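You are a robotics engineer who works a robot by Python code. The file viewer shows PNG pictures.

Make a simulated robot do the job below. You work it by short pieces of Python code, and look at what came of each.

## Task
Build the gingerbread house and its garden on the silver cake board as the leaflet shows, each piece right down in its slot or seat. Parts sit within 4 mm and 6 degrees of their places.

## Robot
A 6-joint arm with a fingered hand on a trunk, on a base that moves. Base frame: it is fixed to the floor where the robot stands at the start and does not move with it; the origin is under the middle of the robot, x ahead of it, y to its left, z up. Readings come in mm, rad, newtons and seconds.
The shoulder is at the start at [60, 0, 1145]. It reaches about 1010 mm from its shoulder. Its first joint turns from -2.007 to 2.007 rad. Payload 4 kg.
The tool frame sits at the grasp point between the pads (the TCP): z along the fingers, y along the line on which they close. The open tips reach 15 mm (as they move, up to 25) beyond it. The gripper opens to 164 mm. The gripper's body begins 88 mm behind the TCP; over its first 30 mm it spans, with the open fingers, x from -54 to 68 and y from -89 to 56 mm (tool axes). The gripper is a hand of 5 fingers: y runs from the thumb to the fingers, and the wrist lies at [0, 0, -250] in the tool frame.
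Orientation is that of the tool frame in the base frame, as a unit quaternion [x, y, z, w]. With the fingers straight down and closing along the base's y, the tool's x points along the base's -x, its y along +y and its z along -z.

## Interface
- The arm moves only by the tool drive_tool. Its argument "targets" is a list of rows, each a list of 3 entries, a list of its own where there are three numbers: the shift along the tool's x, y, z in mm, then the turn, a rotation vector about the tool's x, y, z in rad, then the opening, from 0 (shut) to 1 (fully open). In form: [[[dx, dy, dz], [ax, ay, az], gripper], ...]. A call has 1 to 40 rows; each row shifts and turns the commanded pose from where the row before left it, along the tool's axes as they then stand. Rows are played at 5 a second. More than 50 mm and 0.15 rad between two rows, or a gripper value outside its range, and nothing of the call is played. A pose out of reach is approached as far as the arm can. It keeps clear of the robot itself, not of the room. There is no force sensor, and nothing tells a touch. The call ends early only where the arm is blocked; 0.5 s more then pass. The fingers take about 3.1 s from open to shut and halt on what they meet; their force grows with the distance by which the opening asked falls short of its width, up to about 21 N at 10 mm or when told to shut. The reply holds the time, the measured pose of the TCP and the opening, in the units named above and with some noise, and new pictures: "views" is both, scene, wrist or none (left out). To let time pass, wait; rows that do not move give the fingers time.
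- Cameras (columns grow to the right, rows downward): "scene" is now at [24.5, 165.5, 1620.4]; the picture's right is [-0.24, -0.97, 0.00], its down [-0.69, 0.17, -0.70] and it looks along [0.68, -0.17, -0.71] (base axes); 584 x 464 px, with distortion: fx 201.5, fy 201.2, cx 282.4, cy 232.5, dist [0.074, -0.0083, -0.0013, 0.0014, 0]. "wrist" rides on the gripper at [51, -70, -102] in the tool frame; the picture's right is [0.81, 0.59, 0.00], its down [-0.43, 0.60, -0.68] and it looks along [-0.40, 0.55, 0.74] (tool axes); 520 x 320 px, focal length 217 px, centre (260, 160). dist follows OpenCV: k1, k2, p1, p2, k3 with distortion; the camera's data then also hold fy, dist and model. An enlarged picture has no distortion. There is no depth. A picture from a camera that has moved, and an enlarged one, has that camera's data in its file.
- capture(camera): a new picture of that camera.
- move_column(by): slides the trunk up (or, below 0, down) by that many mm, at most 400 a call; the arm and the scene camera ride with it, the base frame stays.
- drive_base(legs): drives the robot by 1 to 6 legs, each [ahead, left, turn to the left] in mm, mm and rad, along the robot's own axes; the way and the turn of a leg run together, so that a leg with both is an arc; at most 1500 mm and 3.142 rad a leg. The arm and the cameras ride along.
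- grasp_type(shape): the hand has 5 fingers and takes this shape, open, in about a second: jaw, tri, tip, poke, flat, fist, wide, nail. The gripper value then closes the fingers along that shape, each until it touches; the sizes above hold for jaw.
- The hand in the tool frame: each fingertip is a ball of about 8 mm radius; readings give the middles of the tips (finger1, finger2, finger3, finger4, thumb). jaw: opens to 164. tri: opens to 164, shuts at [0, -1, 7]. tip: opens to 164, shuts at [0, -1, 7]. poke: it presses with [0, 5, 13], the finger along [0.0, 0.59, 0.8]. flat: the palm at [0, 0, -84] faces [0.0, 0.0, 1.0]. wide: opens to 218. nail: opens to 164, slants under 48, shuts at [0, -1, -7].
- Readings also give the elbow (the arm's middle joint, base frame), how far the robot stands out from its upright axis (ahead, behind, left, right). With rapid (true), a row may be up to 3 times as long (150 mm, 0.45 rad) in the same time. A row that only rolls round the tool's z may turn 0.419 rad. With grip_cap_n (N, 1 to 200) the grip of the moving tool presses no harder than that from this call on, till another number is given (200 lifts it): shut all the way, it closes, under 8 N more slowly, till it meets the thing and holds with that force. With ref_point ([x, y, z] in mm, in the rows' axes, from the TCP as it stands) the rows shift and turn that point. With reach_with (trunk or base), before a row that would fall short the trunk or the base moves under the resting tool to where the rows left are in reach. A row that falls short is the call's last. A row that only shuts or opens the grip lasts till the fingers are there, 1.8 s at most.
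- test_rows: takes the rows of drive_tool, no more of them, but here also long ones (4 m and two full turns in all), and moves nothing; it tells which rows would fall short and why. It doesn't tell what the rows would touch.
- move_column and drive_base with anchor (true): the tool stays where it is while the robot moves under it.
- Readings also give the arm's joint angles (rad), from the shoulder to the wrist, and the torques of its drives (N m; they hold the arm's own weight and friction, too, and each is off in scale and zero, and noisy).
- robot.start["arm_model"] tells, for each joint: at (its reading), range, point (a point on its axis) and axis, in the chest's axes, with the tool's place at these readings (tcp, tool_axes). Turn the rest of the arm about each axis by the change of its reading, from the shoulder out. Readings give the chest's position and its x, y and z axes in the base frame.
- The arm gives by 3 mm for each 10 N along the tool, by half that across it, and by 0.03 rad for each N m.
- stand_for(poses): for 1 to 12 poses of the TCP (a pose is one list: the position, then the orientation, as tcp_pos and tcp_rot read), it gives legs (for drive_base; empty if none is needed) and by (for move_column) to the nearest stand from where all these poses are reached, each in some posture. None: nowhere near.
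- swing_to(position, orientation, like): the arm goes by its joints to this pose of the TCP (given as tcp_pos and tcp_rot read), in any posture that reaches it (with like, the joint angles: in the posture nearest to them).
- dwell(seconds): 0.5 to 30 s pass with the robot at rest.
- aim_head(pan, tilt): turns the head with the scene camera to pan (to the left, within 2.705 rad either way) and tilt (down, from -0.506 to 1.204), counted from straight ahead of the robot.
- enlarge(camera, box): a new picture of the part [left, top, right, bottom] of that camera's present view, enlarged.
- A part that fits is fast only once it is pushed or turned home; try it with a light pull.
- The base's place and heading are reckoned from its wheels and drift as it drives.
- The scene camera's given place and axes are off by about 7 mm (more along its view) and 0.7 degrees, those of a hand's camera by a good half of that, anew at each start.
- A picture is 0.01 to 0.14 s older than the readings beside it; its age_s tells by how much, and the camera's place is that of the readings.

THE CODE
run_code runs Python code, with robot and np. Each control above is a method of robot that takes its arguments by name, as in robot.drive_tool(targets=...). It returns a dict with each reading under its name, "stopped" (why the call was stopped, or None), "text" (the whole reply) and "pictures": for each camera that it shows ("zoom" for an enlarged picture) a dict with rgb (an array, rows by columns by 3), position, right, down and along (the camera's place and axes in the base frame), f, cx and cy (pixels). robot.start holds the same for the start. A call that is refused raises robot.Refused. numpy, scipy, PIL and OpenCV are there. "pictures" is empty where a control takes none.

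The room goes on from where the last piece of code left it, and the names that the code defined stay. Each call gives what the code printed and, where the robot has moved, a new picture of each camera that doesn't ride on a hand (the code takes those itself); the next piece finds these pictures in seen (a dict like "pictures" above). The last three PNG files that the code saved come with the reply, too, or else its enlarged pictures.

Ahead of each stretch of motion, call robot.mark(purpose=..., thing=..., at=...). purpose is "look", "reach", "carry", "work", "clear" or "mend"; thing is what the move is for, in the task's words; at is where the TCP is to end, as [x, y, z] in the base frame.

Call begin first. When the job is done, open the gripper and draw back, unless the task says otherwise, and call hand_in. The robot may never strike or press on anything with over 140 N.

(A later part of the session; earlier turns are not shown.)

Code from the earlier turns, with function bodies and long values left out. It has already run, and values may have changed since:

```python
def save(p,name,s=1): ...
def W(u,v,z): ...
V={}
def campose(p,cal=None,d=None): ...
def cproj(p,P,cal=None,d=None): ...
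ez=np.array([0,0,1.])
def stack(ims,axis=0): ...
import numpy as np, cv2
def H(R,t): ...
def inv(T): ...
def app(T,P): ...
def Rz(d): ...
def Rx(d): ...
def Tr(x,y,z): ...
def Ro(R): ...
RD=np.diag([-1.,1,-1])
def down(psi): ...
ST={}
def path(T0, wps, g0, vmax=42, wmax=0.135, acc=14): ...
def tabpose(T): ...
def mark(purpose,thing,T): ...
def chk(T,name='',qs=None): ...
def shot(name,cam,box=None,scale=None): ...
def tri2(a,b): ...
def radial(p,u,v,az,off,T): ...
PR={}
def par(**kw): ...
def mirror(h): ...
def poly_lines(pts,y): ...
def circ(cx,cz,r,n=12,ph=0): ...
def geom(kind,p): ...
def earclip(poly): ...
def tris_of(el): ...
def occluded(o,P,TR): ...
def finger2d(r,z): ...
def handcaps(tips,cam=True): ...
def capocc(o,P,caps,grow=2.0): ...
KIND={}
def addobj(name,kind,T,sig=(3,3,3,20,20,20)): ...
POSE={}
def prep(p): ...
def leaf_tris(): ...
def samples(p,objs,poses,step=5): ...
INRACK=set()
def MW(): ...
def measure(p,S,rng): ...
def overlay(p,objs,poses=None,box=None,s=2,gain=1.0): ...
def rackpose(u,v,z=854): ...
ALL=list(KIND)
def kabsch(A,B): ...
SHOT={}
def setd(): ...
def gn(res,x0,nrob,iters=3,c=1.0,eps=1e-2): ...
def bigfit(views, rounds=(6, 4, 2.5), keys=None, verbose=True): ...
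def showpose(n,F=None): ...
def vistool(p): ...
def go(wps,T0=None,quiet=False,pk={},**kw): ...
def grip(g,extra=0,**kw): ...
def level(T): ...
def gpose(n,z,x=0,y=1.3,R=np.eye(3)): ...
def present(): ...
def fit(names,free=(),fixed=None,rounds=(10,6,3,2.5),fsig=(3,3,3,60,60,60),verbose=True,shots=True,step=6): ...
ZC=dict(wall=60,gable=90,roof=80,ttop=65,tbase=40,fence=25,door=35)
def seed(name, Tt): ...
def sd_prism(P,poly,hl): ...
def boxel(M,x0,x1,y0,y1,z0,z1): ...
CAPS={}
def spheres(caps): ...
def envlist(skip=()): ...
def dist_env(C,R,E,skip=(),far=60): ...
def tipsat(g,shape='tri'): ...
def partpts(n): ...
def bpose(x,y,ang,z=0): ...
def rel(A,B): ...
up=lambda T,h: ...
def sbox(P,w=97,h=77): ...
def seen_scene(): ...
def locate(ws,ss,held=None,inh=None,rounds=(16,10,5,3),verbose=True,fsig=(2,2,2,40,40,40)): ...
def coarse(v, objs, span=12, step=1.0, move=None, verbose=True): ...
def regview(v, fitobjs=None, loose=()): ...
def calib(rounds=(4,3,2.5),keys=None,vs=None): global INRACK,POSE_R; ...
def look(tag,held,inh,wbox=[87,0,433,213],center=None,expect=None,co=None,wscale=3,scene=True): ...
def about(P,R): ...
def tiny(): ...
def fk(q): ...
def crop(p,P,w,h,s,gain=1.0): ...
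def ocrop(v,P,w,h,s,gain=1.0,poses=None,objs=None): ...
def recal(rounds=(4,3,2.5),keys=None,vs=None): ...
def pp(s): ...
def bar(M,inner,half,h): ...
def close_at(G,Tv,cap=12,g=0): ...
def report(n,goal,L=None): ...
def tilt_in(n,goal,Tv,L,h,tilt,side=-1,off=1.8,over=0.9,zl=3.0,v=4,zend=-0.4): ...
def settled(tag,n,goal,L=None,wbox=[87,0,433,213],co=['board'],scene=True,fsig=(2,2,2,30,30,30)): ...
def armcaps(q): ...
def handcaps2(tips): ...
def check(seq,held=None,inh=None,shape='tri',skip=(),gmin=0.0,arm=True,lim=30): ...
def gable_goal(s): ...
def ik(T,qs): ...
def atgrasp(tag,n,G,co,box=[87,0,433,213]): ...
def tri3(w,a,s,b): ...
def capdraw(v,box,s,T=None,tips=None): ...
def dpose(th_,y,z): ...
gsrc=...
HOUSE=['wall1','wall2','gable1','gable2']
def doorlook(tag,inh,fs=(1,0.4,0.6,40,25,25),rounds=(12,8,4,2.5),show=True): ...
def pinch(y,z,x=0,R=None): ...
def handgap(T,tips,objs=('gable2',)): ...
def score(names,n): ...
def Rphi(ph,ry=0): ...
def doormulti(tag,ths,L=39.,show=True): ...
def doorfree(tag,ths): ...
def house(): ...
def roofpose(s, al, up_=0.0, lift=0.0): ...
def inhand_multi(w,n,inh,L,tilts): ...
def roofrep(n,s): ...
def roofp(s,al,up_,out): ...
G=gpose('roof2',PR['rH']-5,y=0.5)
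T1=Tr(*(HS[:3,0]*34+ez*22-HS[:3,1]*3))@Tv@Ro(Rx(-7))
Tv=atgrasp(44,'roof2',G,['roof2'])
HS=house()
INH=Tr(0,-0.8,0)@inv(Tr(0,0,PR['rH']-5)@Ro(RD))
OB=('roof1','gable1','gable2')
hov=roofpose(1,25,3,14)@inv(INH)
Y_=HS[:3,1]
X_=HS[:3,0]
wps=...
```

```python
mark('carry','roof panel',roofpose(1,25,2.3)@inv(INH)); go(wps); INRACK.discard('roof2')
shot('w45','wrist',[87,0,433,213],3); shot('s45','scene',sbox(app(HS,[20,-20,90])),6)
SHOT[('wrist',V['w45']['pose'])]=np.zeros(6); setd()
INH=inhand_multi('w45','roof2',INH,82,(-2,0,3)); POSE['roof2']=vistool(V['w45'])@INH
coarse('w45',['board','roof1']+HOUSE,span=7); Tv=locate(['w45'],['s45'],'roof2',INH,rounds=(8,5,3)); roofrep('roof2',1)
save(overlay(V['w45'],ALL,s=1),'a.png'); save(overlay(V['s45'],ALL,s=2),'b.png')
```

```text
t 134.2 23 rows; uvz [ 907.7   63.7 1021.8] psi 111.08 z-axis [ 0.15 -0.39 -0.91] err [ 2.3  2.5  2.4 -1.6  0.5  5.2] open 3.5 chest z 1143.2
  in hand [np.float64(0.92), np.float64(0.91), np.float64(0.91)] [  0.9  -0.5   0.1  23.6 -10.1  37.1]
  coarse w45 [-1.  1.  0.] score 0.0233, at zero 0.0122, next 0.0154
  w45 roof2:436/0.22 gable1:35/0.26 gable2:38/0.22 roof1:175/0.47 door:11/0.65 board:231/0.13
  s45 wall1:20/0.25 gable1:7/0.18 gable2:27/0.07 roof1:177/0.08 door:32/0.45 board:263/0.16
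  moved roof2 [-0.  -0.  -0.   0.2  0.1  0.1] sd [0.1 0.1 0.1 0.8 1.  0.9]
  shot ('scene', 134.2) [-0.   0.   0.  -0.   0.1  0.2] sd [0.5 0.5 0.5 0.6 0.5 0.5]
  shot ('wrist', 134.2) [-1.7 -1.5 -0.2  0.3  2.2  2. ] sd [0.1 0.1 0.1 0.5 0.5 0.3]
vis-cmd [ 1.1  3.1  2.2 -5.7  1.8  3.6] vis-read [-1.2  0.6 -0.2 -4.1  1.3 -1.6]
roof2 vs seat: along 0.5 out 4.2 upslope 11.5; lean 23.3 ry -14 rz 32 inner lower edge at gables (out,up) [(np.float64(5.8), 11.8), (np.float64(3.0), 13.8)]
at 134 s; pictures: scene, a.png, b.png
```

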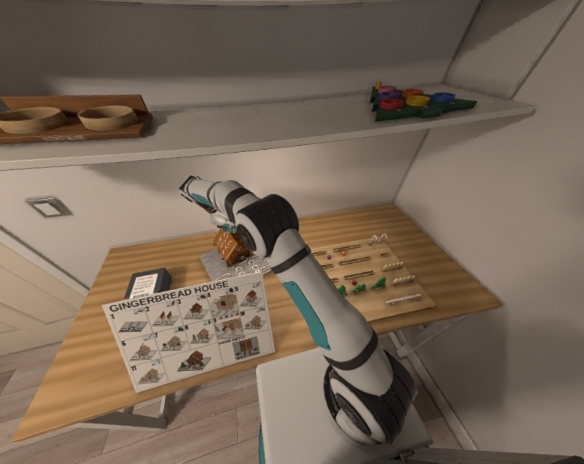

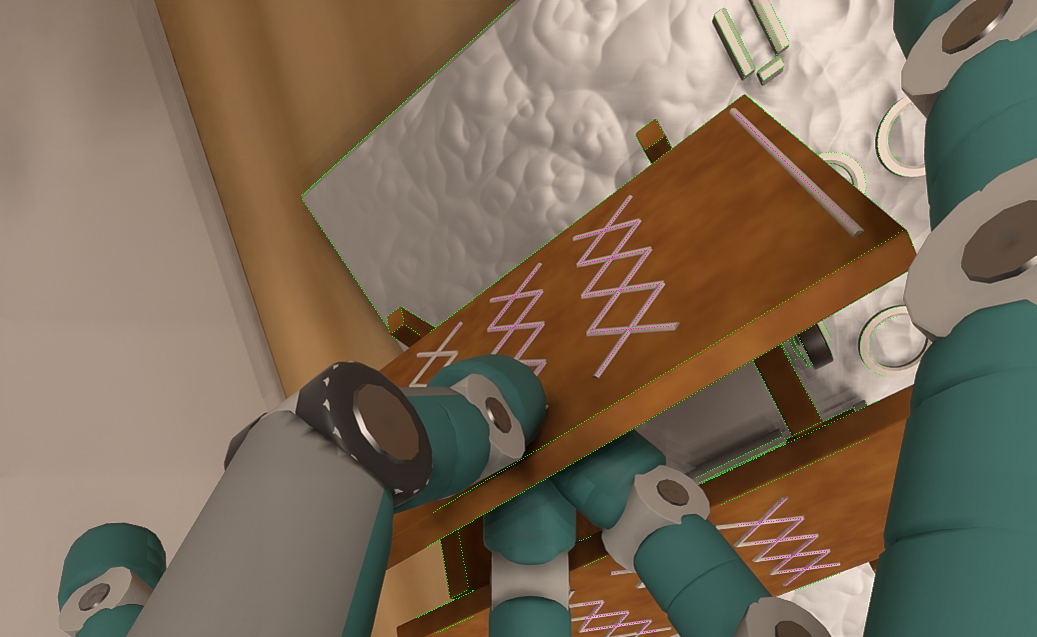

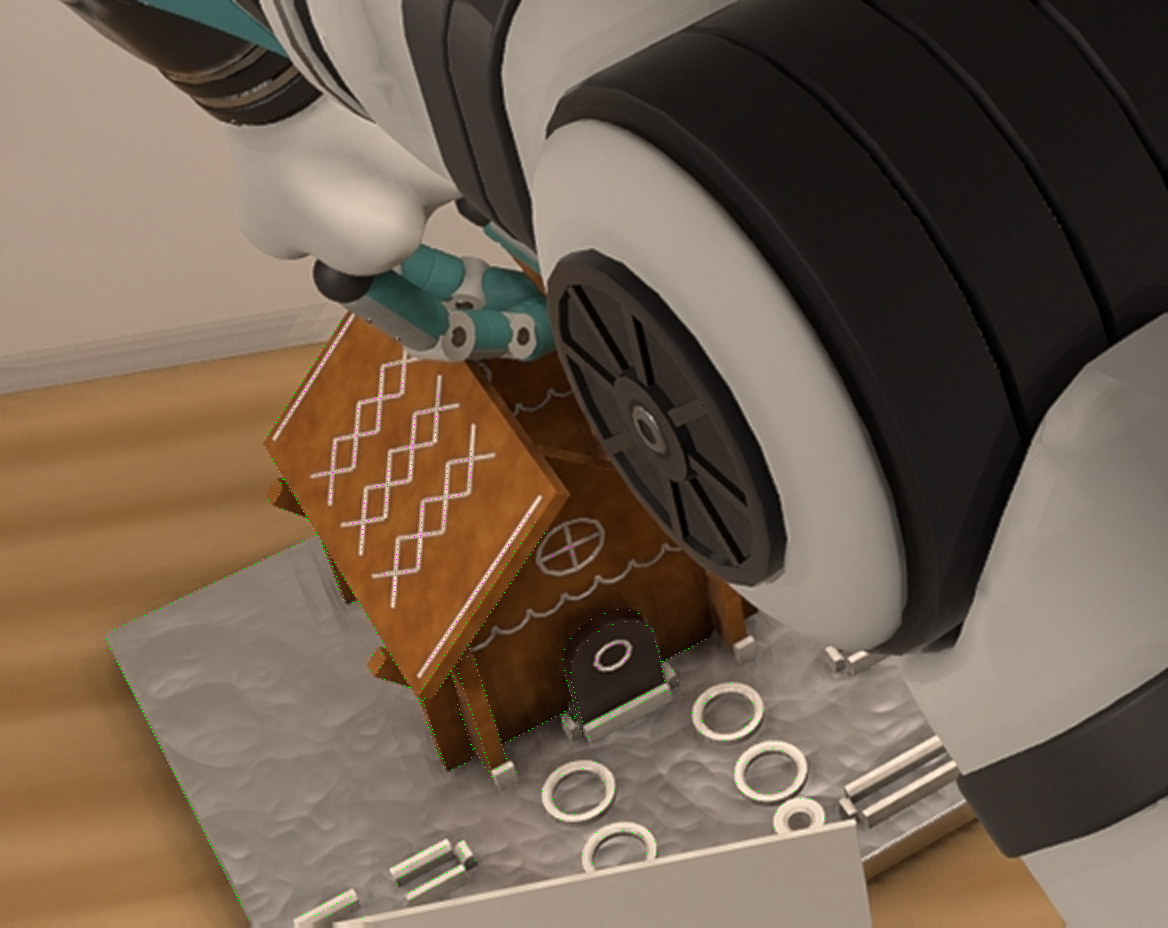

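```python
INH=inv(Tv)@POSE['roof2']; I=inv(INH)
wps=[dict(T=roofp(1,23.5,6.0,2.5)@I,v=6,r=2),dict(T=roofp(1,23.5,2.8,0.0)@I,v=2.5)]
print(handgap(wps[-1]['T'],ST['tips'],OB))
go(wps,Tv)
Tv=look(46,'roof2',INH,co=['board','roof1']+HOUSE,scene=False); roofrep('roof2',1); print(ST['q'],handgap(Tv,ST['tips'],OB),app(inv(HS)@Tv,[0,7.7,6.5]))
def handF(Fx,Fz,tilt,g,Y=0):
    R=HS[:3,:3]@Rz(90)@Rx(-tilt)@RD; r=max(7.5+82*g,9.6); return H(R,app(HS,[Fx,Y,Fz])-R@[0,0.81*r,6.5])
for F in ((28,144,22,0.08),(22,146,17,0.2),(12,149,13,0.2),(3,149,12,0.2),(-2,153,12,0.2),(-4,165,12,0.2)):
    T=handF(*F); print(F,handgap(T,tipsat(F[3]),OB),ik(T,ST['q'])[0])
tiny()
```

```text
('f3mid', np.float64(8.6))
t 135.3 4 rows; uvz [ 910.9   60.7 1012.8] psi 109.79 z-axis [ 0.15 -0.41 -0.9 ] err [ -0.5  -1.4  -0.9  13.1  -2.  -11.4] open 3.5 chest z 1143.2
  coarse w46 [ 0.  2. -1.] score 0.0211, at zero 0.0105, next 0.0157
  w46 roof2:431/0.22 wall1:6/0.09 gable1:30/0.33 gable2:44/0.24 roof1:106/0.36 door:15/0.80 board:239/0.16
  moved roof2 [ 0.   0.  -0.   0.9  0.   0.3] sd [0.1 0.1 0.1 0.8 1.  0.9]
  shot ('wrist', 135.3) [-0.2 -1.4 -1.4  0.1  2.3  1.6] sd [0.1 0.1 0.1 0.5 0.5 0.4]
vis-cmd [  0.4  -1.9  -1.4   7.    0.6 -11.5] vis-read [ 0.9 -0.5 -0.5 -6.2  2.6 -0.1]
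roof2 vs seat: along -0.5 out 2.6 upslope 2.0; lean 23.9 ry -1 rz 12 inner lower edge at gables (out,up) [(np.float64(3.4), 3.1), (np.float64(2.2), 3.4)]
[-0.5   0.83  0.    1.12 -0.46  1.29 -1.26] ('f3mid', np.float64(10.6)) [ 29.29  -1.14 145.81]
(28, 144, 22, 0.08) ('f2mid', np.float64(9.5)) [-0.47  0.81  0.    1.13 -0.4   1.26 -1.33]
(22, 146, 17, 0.2) ('f2mid', np.float64(8.5)) [-0.44  0.8   0.    1.13 -0.31  1.25 -1.39]
(12, 149, 13, 0.2) ('f2tip', np.float64(8.1)) [-0.43  0.79  0.    1.13 -0.24  1.24 -1.43]
(3, 149, 12, 0.2) ('f2tip', np.float64(4.0)) [-0.43  0.79  0.    1.12 -0.22  1.25 -1.43]
(-2, 153, 12, 0.2) ('f2tip', np.float64(4.9)) [-0.44  0.79  0.    1.12 -0.22  1.26 -1.43]
(-4, 165, 12, 0.2) ('f2tip', np.float64(16.5)) [-0.44  0.78  0.    1.1  -0.22  1.28 -1.43]
at 135 s; pictures: scene, a.png
```

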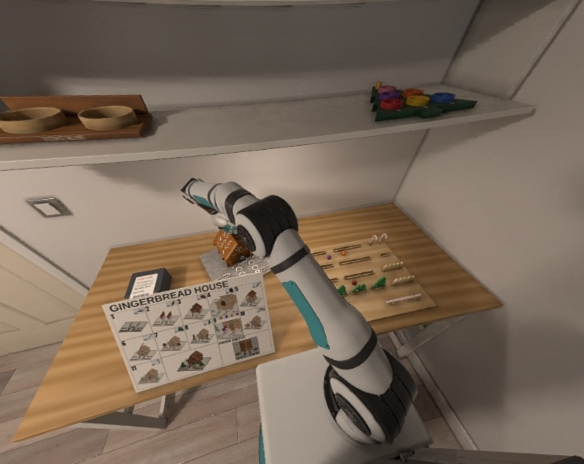

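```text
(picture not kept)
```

```python
INH=inv(Tv)@POSE['roof2']; I=inv(INH)
go([dict(T=roofp(1,24.5,4.0,0.6)@I,v=2,r=0.7),dict(T=roofp(1,24.5,2.8,-0.3)@I,v=2)],Tv)
Tv=look(47,'roof2',INH,co=['board','roof1']+HOUSE,scene=False); roofrep('roof2',1); print(ST['q'],handgap(Tv,ST['tips'],OB),app(inv(HS)@Tv,[0,7.7,6.5])); tiny()
```

```text
t 136.3 4 rows; uvz [ 908.9   63.2 1011.2] psi 108.74 z-axis [ 0.15 -0.41 -0.9 ] err [ 0.5  0.1 -0.8 -1.5  3.5  4.5] open 3.5 chest z 1143.3
  coarse w47 [ 0.  1. -1.] score 0.0234, at zero 0.0127, next 0.0158
  w47 roof2:437/0.26 wall1:6/0.05 gable1:27/0.57 gable2:45/0.29 roof1:119/0.40 door:15/0.75 board:238/0.15
  moved roof2 [ -0.   -1.8   0.4 -20.9  -0.3  13. ] sd [0.1 0.1 0.1 0.8 0.9 0.9]
  shot ('wrist', 136.3) [-0.1 -1.1 -0.6  0.7  1.1 -1.2] sd [0.1 0.1 0.1 0.4 0.4 0.4]
vis-cmd [ 0.2 -0.5 -0.5 -2.3  2.8  5.2] vis-read [-0.3 -0.7  0.3 -0.9 -0.7  0.7]
roof2 vs seat: along -0.5 out 1.8 upslope 1.6; lean 25.6 ry 1 rz 8 inner lower edge at gables (out,up) [(np.float64(2.4), 2.8), (np.float64(1.5), 2.8)]
[-0.5   0.84  0.    1.11 -0.46  1.3  -1.24] ('f2mid', np.float64(7.3)) [ 26.86  -0.8  143.52]
at 136 s; pictures: scene, a.png
```

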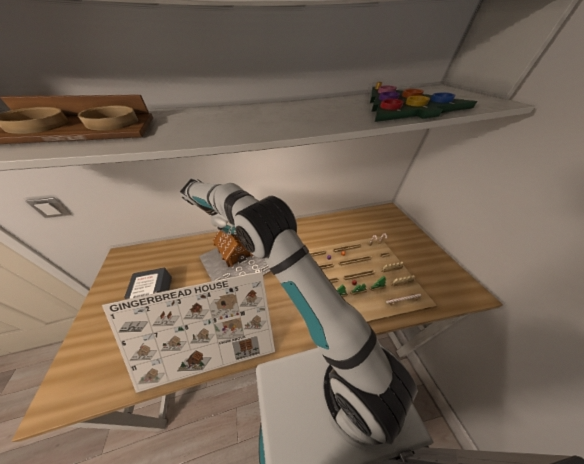

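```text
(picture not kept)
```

```python
C0=ST['C'].copy(); c=np.sqrt(.5); upv=(-HS[:3,0]+ez)*c; outv=(HS[:3,0]+ez)*c
go([dict(T=Tr(*(upv*2.2-outv*0.5))@C0,v=3,r=0.5),dict(T=Tr(*(-upv*0.3-outv*1.2))@C0,v=2)])
INH=inv(Tv)@POSE['roof2']
Tv=look(48,'roof2',INH,co=['board','roof1']+HOUSE,scene=False); roofrep('roof2',1); print(handgap(Tv,ST['tips'],OB),app(inv(HS)@Tv,[0,7.7,6.5])); tiny()
```

```text
t 137.2 3 rows; uvz [ 908.4   65.3 1010.4] psi 108.74 z-axis [ 0.15 -0.41 -0.9 ] err [ 0.2  1.3 -1.6 -1.5  3.5  4.5] open 3.5 chest z 1143.2
  coarse w48 [0. 2. 0.] score 0.0216, at zero 0.0103, next 0.0153
  w48 roof2:440/0.23 wall1:6/0.10 gable1:32/0.48 gable2:46/0.41 roof1:114/0.74 door:13/0.56 board:240/0.15
  moved roof2 [ 0.3  0.2 -0.1  2.6 -2.8 -8. ] sd [0.1 0.1 0.1 0.9 0.9 0.9]
  shot ('wrist', 137.2) [ 0.6 -0.9  0.2  2.5  0.5 -1.3] sd [0.1 0.1 0.1 0.5 0.4 0.4]
vis-cmd [ 0.2  0.1 -0.7 -1.1  2.5  5.6] vis-read [-0.  -1.2  0.9  0.4 -1.   1.1]
roof2 vs seat: along -0.2 out -0.1 upslope 1.7; lean 25.5 ry -1 rz -1 inner lower edge at gables (out,up) [(np.float64(0.1), 2.9), (np.float64(0.2), 2.9)]
('f2mid', np.float64(5.6)) [ 25.51  -0.78 142.4 ]
at 137 s; pictures: scene, a.png
```

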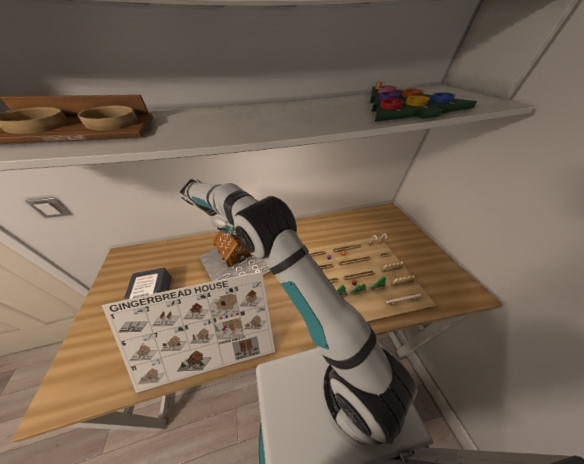

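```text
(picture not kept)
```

```python
ST['C']=Tv.copy(); ST['g']=0.02
wps=[dict(T=handF(25.5,143.3,24,0.08,-0.8),g=0.08,v=6,r=2),dict(T=handF(22,146,19,0.2,-0.8),g=0.2,v=8,r=4),dict(T=handF(12,149,14,0.2,-0.8),v=8,r=4),dict(T=handF(3,149.5,14,0.2,-0.8),v=2.5,r=2),dict(T=handF(-2,153.5,14,0.2,-0.8),v=2.5,r=2),dict(T=handF(-2,166,14,0.2,-0.8),v=8)]
seq=path(Tv,wps,0.02); print(len(seq),min(handgap(T,tipsat(g),OB)[1] for T,g in seq))
mark('clear','roof panel',wps[-1]['T']); go(wps)
POSE['roof2']=roofpose(1,45,1.5)
Tv=settled(49,'roof2',roofpose(1,45),co=['board','roof1']+HOUSE,scene=False,fsig=(1.5,1,2,15,15,15)); roofrep('roof2',1)
save(overlay(V['w49'],ALL,s=1),'a.png')
```

```text
18 4.4
t 141.2 18 rows; uvz [ 903.8   77.4 1035.4] psi 111.39 z-axis [ 0.09 -0.23 -0.97] err [ 0.   0.1  0.1  1.7 -1.6  0.3] open 32.2 chest z 1143.2
  coarse w49 [0. 1. 2.] score 0.0214, at zero 0.0129, next 0.0170
  w49 roof2:579/0.18 gable1:24/1.14 gable2:29/0.70 roof1:333/0.43 board:292/0.36
  moved roof2 [-0.1 -1.  -0.6  0.2 -0.2  2.5] sd [0.1 0.1 0.1 1.  0.7 1.2]
  shot ('wrist', 141.2) [-0.6 -0.7  1.   3.8  0.5  1.2] sd [0.1 0.1 0.1 0.4 0.4 0.3]
part in goal frame [-0.06 -1.03  0.91  0.18 -0.15  2.48]
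vis-cmd [-1.2 -0.1 -0.1  0.2 -0.2  0.3]
roof2 vs seat: along -0.1 out 1.0 upslope 0.9; lean 45.0 ry -0 rz 2 inner lower edge at gables (out,up) [(np.float64(1.2), 0.9), (np.float64(0.9), 0.9)]
at 141 s; pictures: scene, a.png
```

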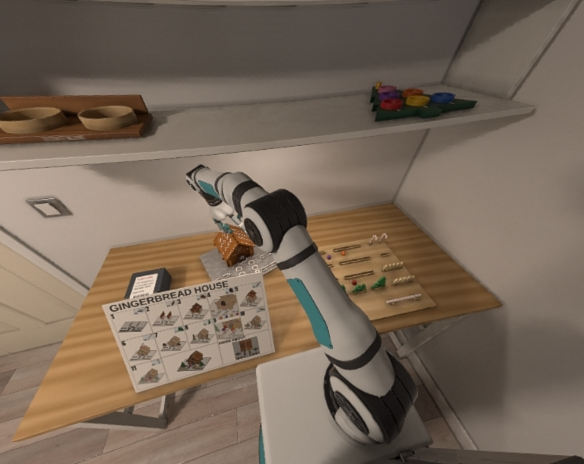

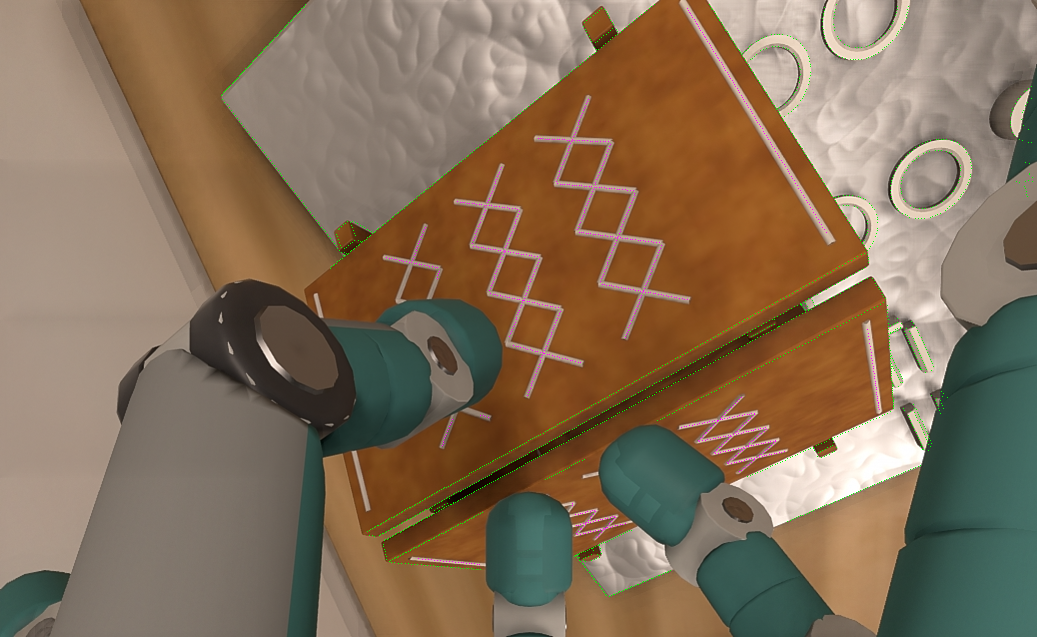

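```python
shot('s50','scene',[130,130,520,400],3)
from PIL import Image
Image.fromarray(V['s50']['rgb']).save('a.png')
print(V['s50'].keys())
print(cproj(V['s50'],np.array([CAPS['rod'][0][0],CAPS['rod'][0][1]])))
```

```text
dict_keys(['position', 'right', 'down', 'along', 'rgb', 'f', 'cx', 'cy', 'cam', 'T', 'tips', 'q', 'pose'])
[[761.67 513.73]
 [860.72 489.57]]
at 141 s; pictures: a.png
```

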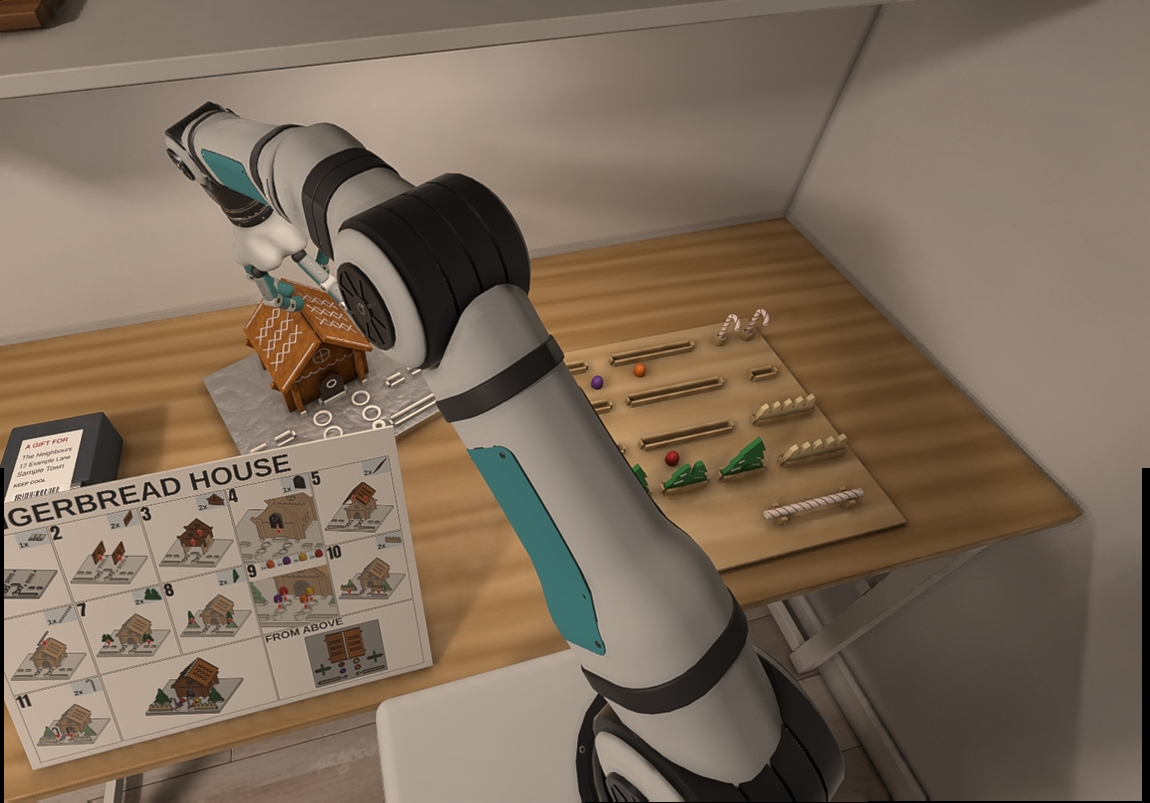

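```python
print(gsrc)
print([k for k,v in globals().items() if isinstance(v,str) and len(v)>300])
print(list(V.keys()))
print(KIND, INRACK, ZC)
P=(CAPS['rod'][0][0]+CAPS['rod'][0][1])/2
shot('s50r','scene',sbox(P),6); save(V['s50r'],'a.png',2)
```

```text
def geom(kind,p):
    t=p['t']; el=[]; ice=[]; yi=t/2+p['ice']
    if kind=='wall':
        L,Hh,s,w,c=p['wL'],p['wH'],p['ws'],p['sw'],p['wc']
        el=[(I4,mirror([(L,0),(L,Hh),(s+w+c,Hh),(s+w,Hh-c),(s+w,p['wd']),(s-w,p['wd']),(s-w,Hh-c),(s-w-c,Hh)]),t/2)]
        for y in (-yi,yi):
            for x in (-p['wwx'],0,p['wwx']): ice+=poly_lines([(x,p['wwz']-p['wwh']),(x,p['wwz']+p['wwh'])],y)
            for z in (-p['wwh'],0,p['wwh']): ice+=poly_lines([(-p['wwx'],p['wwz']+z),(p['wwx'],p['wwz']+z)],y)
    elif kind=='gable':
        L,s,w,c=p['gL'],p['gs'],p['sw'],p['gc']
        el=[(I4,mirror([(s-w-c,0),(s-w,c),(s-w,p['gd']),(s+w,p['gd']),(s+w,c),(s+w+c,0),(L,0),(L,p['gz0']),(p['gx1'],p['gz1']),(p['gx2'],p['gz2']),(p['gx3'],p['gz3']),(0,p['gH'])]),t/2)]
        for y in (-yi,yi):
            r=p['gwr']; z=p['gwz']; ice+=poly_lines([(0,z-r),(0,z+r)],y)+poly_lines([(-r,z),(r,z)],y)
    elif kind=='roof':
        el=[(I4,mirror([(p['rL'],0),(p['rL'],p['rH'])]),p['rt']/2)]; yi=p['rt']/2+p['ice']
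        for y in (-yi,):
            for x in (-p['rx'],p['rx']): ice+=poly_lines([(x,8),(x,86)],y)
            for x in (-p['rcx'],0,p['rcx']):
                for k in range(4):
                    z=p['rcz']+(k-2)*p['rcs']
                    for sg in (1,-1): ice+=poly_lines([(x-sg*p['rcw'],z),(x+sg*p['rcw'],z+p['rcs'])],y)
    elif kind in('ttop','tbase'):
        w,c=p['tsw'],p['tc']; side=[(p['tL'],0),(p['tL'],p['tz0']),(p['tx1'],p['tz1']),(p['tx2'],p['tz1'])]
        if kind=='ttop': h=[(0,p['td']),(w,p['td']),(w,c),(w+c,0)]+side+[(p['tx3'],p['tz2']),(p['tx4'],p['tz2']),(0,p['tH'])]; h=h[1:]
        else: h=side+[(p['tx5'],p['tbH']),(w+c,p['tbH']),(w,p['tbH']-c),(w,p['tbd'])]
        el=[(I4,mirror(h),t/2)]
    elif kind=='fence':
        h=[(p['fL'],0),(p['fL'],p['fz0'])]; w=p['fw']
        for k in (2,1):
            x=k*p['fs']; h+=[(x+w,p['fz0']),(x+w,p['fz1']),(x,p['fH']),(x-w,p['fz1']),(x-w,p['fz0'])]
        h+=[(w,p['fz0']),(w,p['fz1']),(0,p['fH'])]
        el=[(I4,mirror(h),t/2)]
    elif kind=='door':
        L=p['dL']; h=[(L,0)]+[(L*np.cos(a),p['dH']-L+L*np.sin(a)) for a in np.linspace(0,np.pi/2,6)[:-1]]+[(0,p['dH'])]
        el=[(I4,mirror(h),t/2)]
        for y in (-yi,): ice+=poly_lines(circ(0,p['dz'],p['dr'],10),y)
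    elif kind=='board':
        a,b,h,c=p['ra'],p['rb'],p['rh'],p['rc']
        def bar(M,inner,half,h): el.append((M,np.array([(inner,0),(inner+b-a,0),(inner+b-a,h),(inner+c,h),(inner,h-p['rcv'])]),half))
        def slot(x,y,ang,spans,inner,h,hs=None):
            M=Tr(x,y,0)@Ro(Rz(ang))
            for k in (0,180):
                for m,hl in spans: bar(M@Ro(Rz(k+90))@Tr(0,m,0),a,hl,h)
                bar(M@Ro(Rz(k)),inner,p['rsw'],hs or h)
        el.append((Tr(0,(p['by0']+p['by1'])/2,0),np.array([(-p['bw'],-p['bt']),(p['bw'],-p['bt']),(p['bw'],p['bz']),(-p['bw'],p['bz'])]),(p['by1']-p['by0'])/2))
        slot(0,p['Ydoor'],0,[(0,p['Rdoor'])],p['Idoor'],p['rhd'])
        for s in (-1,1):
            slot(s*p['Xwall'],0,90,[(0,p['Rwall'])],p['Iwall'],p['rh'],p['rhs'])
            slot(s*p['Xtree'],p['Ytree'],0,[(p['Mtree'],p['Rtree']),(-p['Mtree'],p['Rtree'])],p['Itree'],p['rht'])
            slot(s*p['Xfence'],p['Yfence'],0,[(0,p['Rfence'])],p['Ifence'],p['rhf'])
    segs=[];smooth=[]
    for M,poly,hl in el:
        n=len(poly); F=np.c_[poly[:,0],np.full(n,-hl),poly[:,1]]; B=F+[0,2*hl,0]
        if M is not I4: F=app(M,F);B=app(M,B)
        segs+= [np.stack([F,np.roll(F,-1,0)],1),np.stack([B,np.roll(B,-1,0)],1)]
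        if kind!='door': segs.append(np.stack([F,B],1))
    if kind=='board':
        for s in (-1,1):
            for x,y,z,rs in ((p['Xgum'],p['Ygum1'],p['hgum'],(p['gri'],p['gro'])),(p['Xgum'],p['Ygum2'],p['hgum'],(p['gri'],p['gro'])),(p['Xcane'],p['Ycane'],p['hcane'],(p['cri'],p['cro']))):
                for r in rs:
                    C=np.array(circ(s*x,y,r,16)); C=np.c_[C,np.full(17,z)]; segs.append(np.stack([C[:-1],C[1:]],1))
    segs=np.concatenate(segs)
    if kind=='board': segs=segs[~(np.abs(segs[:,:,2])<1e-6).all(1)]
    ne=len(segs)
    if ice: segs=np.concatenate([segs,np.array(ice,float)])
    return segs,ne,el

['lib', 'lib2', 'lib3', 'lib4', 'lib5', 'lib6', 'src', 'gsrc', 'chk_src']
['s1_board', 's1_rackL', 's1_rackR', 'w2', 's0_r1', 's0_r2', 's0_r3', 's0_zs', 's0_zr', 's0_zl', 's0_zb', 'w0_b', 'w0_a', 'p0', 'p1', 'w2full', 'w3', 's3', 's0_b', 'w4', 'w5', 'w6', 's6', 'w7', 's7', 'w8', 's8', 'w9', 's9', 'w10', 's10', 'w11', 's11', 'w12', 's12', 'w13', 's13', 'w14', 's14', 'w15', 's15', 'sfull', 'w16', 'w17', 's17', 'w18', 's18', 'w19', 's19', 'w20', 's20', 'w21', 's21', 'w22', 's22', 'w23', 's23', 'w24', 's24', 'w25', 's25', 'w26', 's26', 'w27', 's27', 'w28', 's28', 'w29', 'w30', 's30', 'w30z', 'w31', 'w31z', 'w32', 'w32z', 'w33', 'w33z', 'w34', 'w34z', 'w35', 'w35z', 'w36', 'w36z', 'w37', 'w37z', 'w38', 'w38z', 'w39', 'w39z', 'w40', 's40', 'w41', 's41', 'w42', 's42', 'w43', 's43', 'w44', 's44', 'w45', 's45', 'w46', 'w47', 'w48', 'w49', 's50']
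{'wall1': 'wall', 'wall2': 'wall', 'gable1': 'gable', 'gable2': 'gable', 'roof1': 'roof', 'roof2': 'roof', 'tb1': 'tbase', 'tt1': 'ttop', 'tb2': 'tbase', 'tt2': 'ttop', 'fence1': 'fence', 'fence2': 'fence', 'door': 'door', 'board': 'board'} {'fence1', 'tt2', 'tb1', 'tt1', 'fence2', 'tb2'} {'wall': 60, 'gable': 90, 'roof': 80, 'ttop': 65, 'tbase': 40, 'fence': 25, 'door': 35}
at 141 s; pictures: a.png
```

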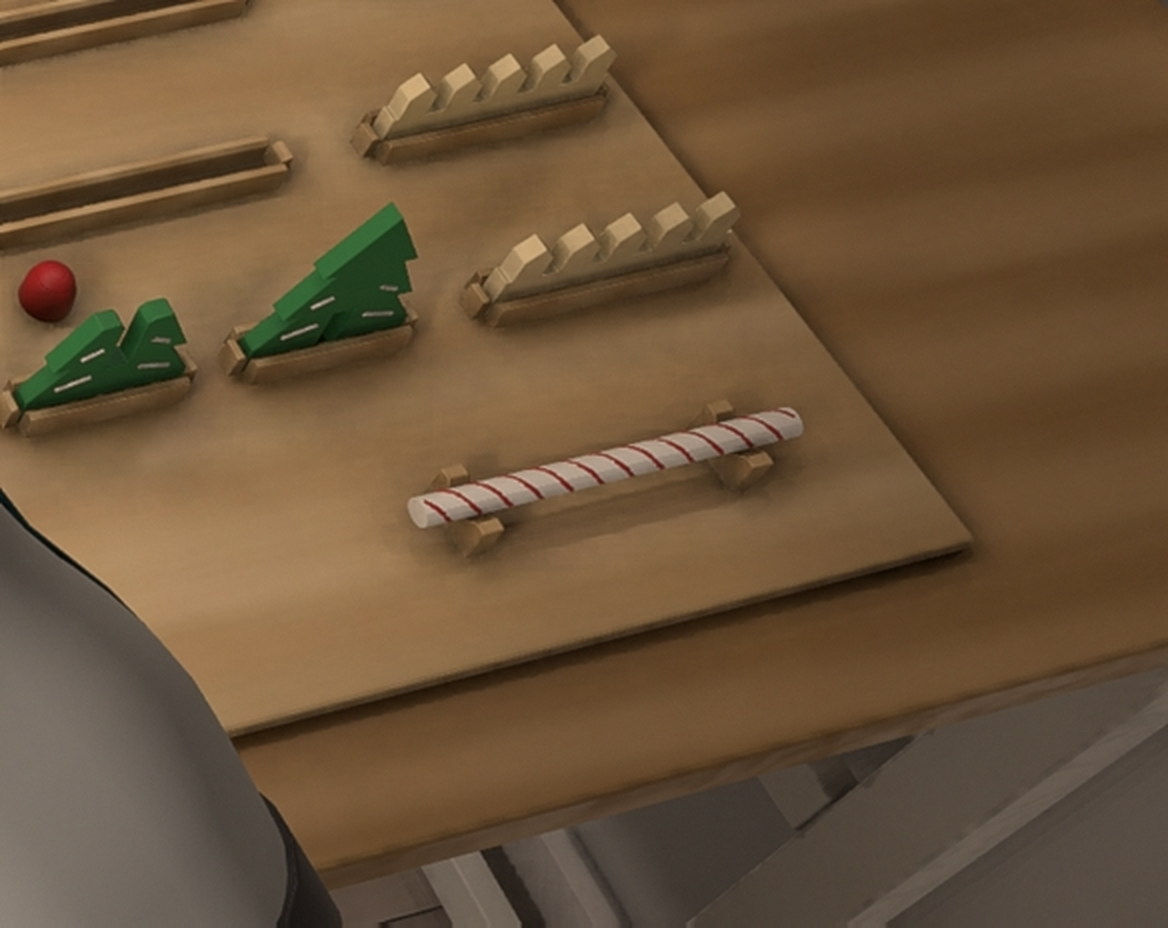

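```python
def inview(p,P,m=10):
    R,o=campose(p); 
    if ((np.atleast_2d(P)-o)@R)[:,2].min()<20: return False
    uv=cproj(p,P); h,w=p['rgb'].shape[:2]; return (uv[:,0]>m).all() and (uv[:,0]<w-m).all() and (uv[:,1]>m).all() and (uv[:,1]<h-m).all()
def res_mm(p,P):
    R,o=campose(p); return ((P-o)@R)[2]/p['f']
setd()
for n in CAPS:
    P=(CAPS[n][0][0]+CAPS[n][0][1])/2
    L=[(round(res_mm(V[v],P),2),v) for v in V if 'f' in V[v] and 'cam' in V[v] and inview(V[v],P)]
    print(n,sorted(L)[:14])
```

```text
red [(np.float64(0.22), 'w12'), (np.float64(0.32), 'w4'), (np.float64(0.33), 'w5'), (np.float64(0.4), 'w3'), (np.float64(0.44), 'w2'), (np.float64(0.71), 's1_rackL'), (np.float64(0.71), 's1_rackR'), (np.float64(0.71), 's3'), (np.float64(0.71), 's50r'), (np.float64(0.73), 's0_r1'), (np.float64(0.73), 's0_r2'), (np.float64(0.73), 's0_r3'), (np.float64(1.12), 'w0_a'), (np.float64(1.15), 's0_zr')]
orange [(np.float64(0.23), 'w22'), (np.float64(0.31), 'w44'), (np.float64(0.35), 'w16'), (np.float64(0.36), 'w12'), (np.float64(0.42), 'w40'), (np.float64(0.49), 'w2'), (np.float64(0.54), 'w3'), (np.float64(0.8), 's0_r1'), (np.float64(0.8), 's0_r2'), (np.float64(0.8), 's1_rackL'), (np.float64(0.8), 's1_rackR'), (np.float64(0.8), 's3'), (np.float64(1.26), 's0_zr'), (np.float64(1.58), 's50')]
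purple [(np.float64(0.26), 'w44'), (np.float64(0.3), 'w16'), (np.float64(0.31), 'w12'), (np.float64(0.37), 'w40'), (np.float64(0.41), 'w4'), (np.float64(0.42), 'w5'), (np.float64(0.49), 'w3'), (np.float64(0.53), 'w2'), (np.float64(0.78), 's0_r1'), (np.float64(0.78), 's0_r3'), (np.float64(0.79), 's1_rackL'), (np.float64(0.79), 's3'), (np.float64(1.23), 's0_zr'), (np.float64(1.34), 'w0_a')]
yellow [(np.float64(0.24), 'w40'), (np.float64(0.29), 'w4'), (np.float64(0.29), 'w5'), (np.float64(0.37), 'w3'), (np.float64(0.56), 'w2'), (np.float64(0.73), 's0_r1'), (np.float64(0.73), 's0_r3'), (np.float64(0.73), 's1_rackL'), (np.float64(0.73), 's3'), (np.float64(1.15), 's0_zr'), (np.float64(1.34), 'w0_a'), (np.float64(1.44), 's50'), (np.float64(2.16), 'sfull'), (np.float64(2.23), 'w2full')]
cane1 [(np.float64(0.27), 'w28'), (np.float64(0.27), 'w29'), (np.float64(0.33), 'w22'), (np.float64(0.41), 'w44'), (np.float64(0.64), 'w3'), (np.float64(0.82), 's1_rackL'), (np.float64(0.82), 's1_rackR'), (np.float64(0.83), 's3'), (np.float64(0.84), 's0_r1'), (np.float64(0.84), 's0_r2'), (np.float64(1.32), 's0_zr'), (np.float64(1.55), 'w2full'), (np.float64(1.62), 's50'), (np.float64(2.44), 'sfull')]
cane2 [(np.float64(0.3), 'w28'), (np.float64(0.3), 'w29'), (np.float64(0.36), 'w22'), (np.float64(0.67), 'w3'), (np.float64(0.83), 's1_rackL'), (np.float64(0.83), 's1_rackR'), (np.float64(0.83), 's3'), (np.float64(0.85), 's0_r1'), (np.float64(0.85), 's0_r2'), (np.float64(1.33), 's0_zr'), (np.float64(1.64), 's50'), (np.float64(2.46), 'sfull'), (np.float64(5.01), 'p1'), (np.float64(6.13), 'p0')]
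rod [(np.float64(0.29), 'w2'), (np.float64(0.66), 's50r'), (np.float64(0.71), 's0_r2'), (np.float64(0.71), 's0_r3'), (np.float64(1.12), 's0_zr'), (np.float64(1.21), 's0_zb'), (np.float64(1.31), 's50'), (np.float64(1.96), 'sfull'), (np.float64(4.01), 'p1'), (np.float64(5.14), 'p0')]
at 141 s; pictures: none, as the robot has not moved
```

```python
def cc(v,P,mm,px=300):
    p=V[v]; w=int(mm/res_mm(p,P)); im=crop(p,P,w,w,px/w,1.3); im=np.ascontiguousarray(im); cv2.putText(im,v,(3,14),0,0.5,(255,255,0)); return im
cen=lambda n:(CAPS[n][0][0]+CAPS[n][0][1])/2
save(stack([stack([cc(v,cen(n),50,280) for v,n in (('w12','red'),('w4','red'),('w22','orange'),('w40','yellow'))],1),
            stack([cc(v,cen(n),50,280) for v,n in (('w44','purple'),('w16','purple'),('w44','orange'),('w5','yellow'))],1)]),'a.png')
Pc=(cen('cane1')+cen('cane2'))/2+[0,0,8]
save(stack([stack([cc(v,Pc,130,550) for v in ('w28','w22')],1),stack([cc(v,Pc,130,550) for v in ('w44','s1_rackR')],1)]),'b.png')
save(stack([cc(v,cen('rod'),200,560) for v in ('w2','s0_r2')],1),'c.png')
```

```text
at 141 s; pictures: a.png, b.png, c.png
```

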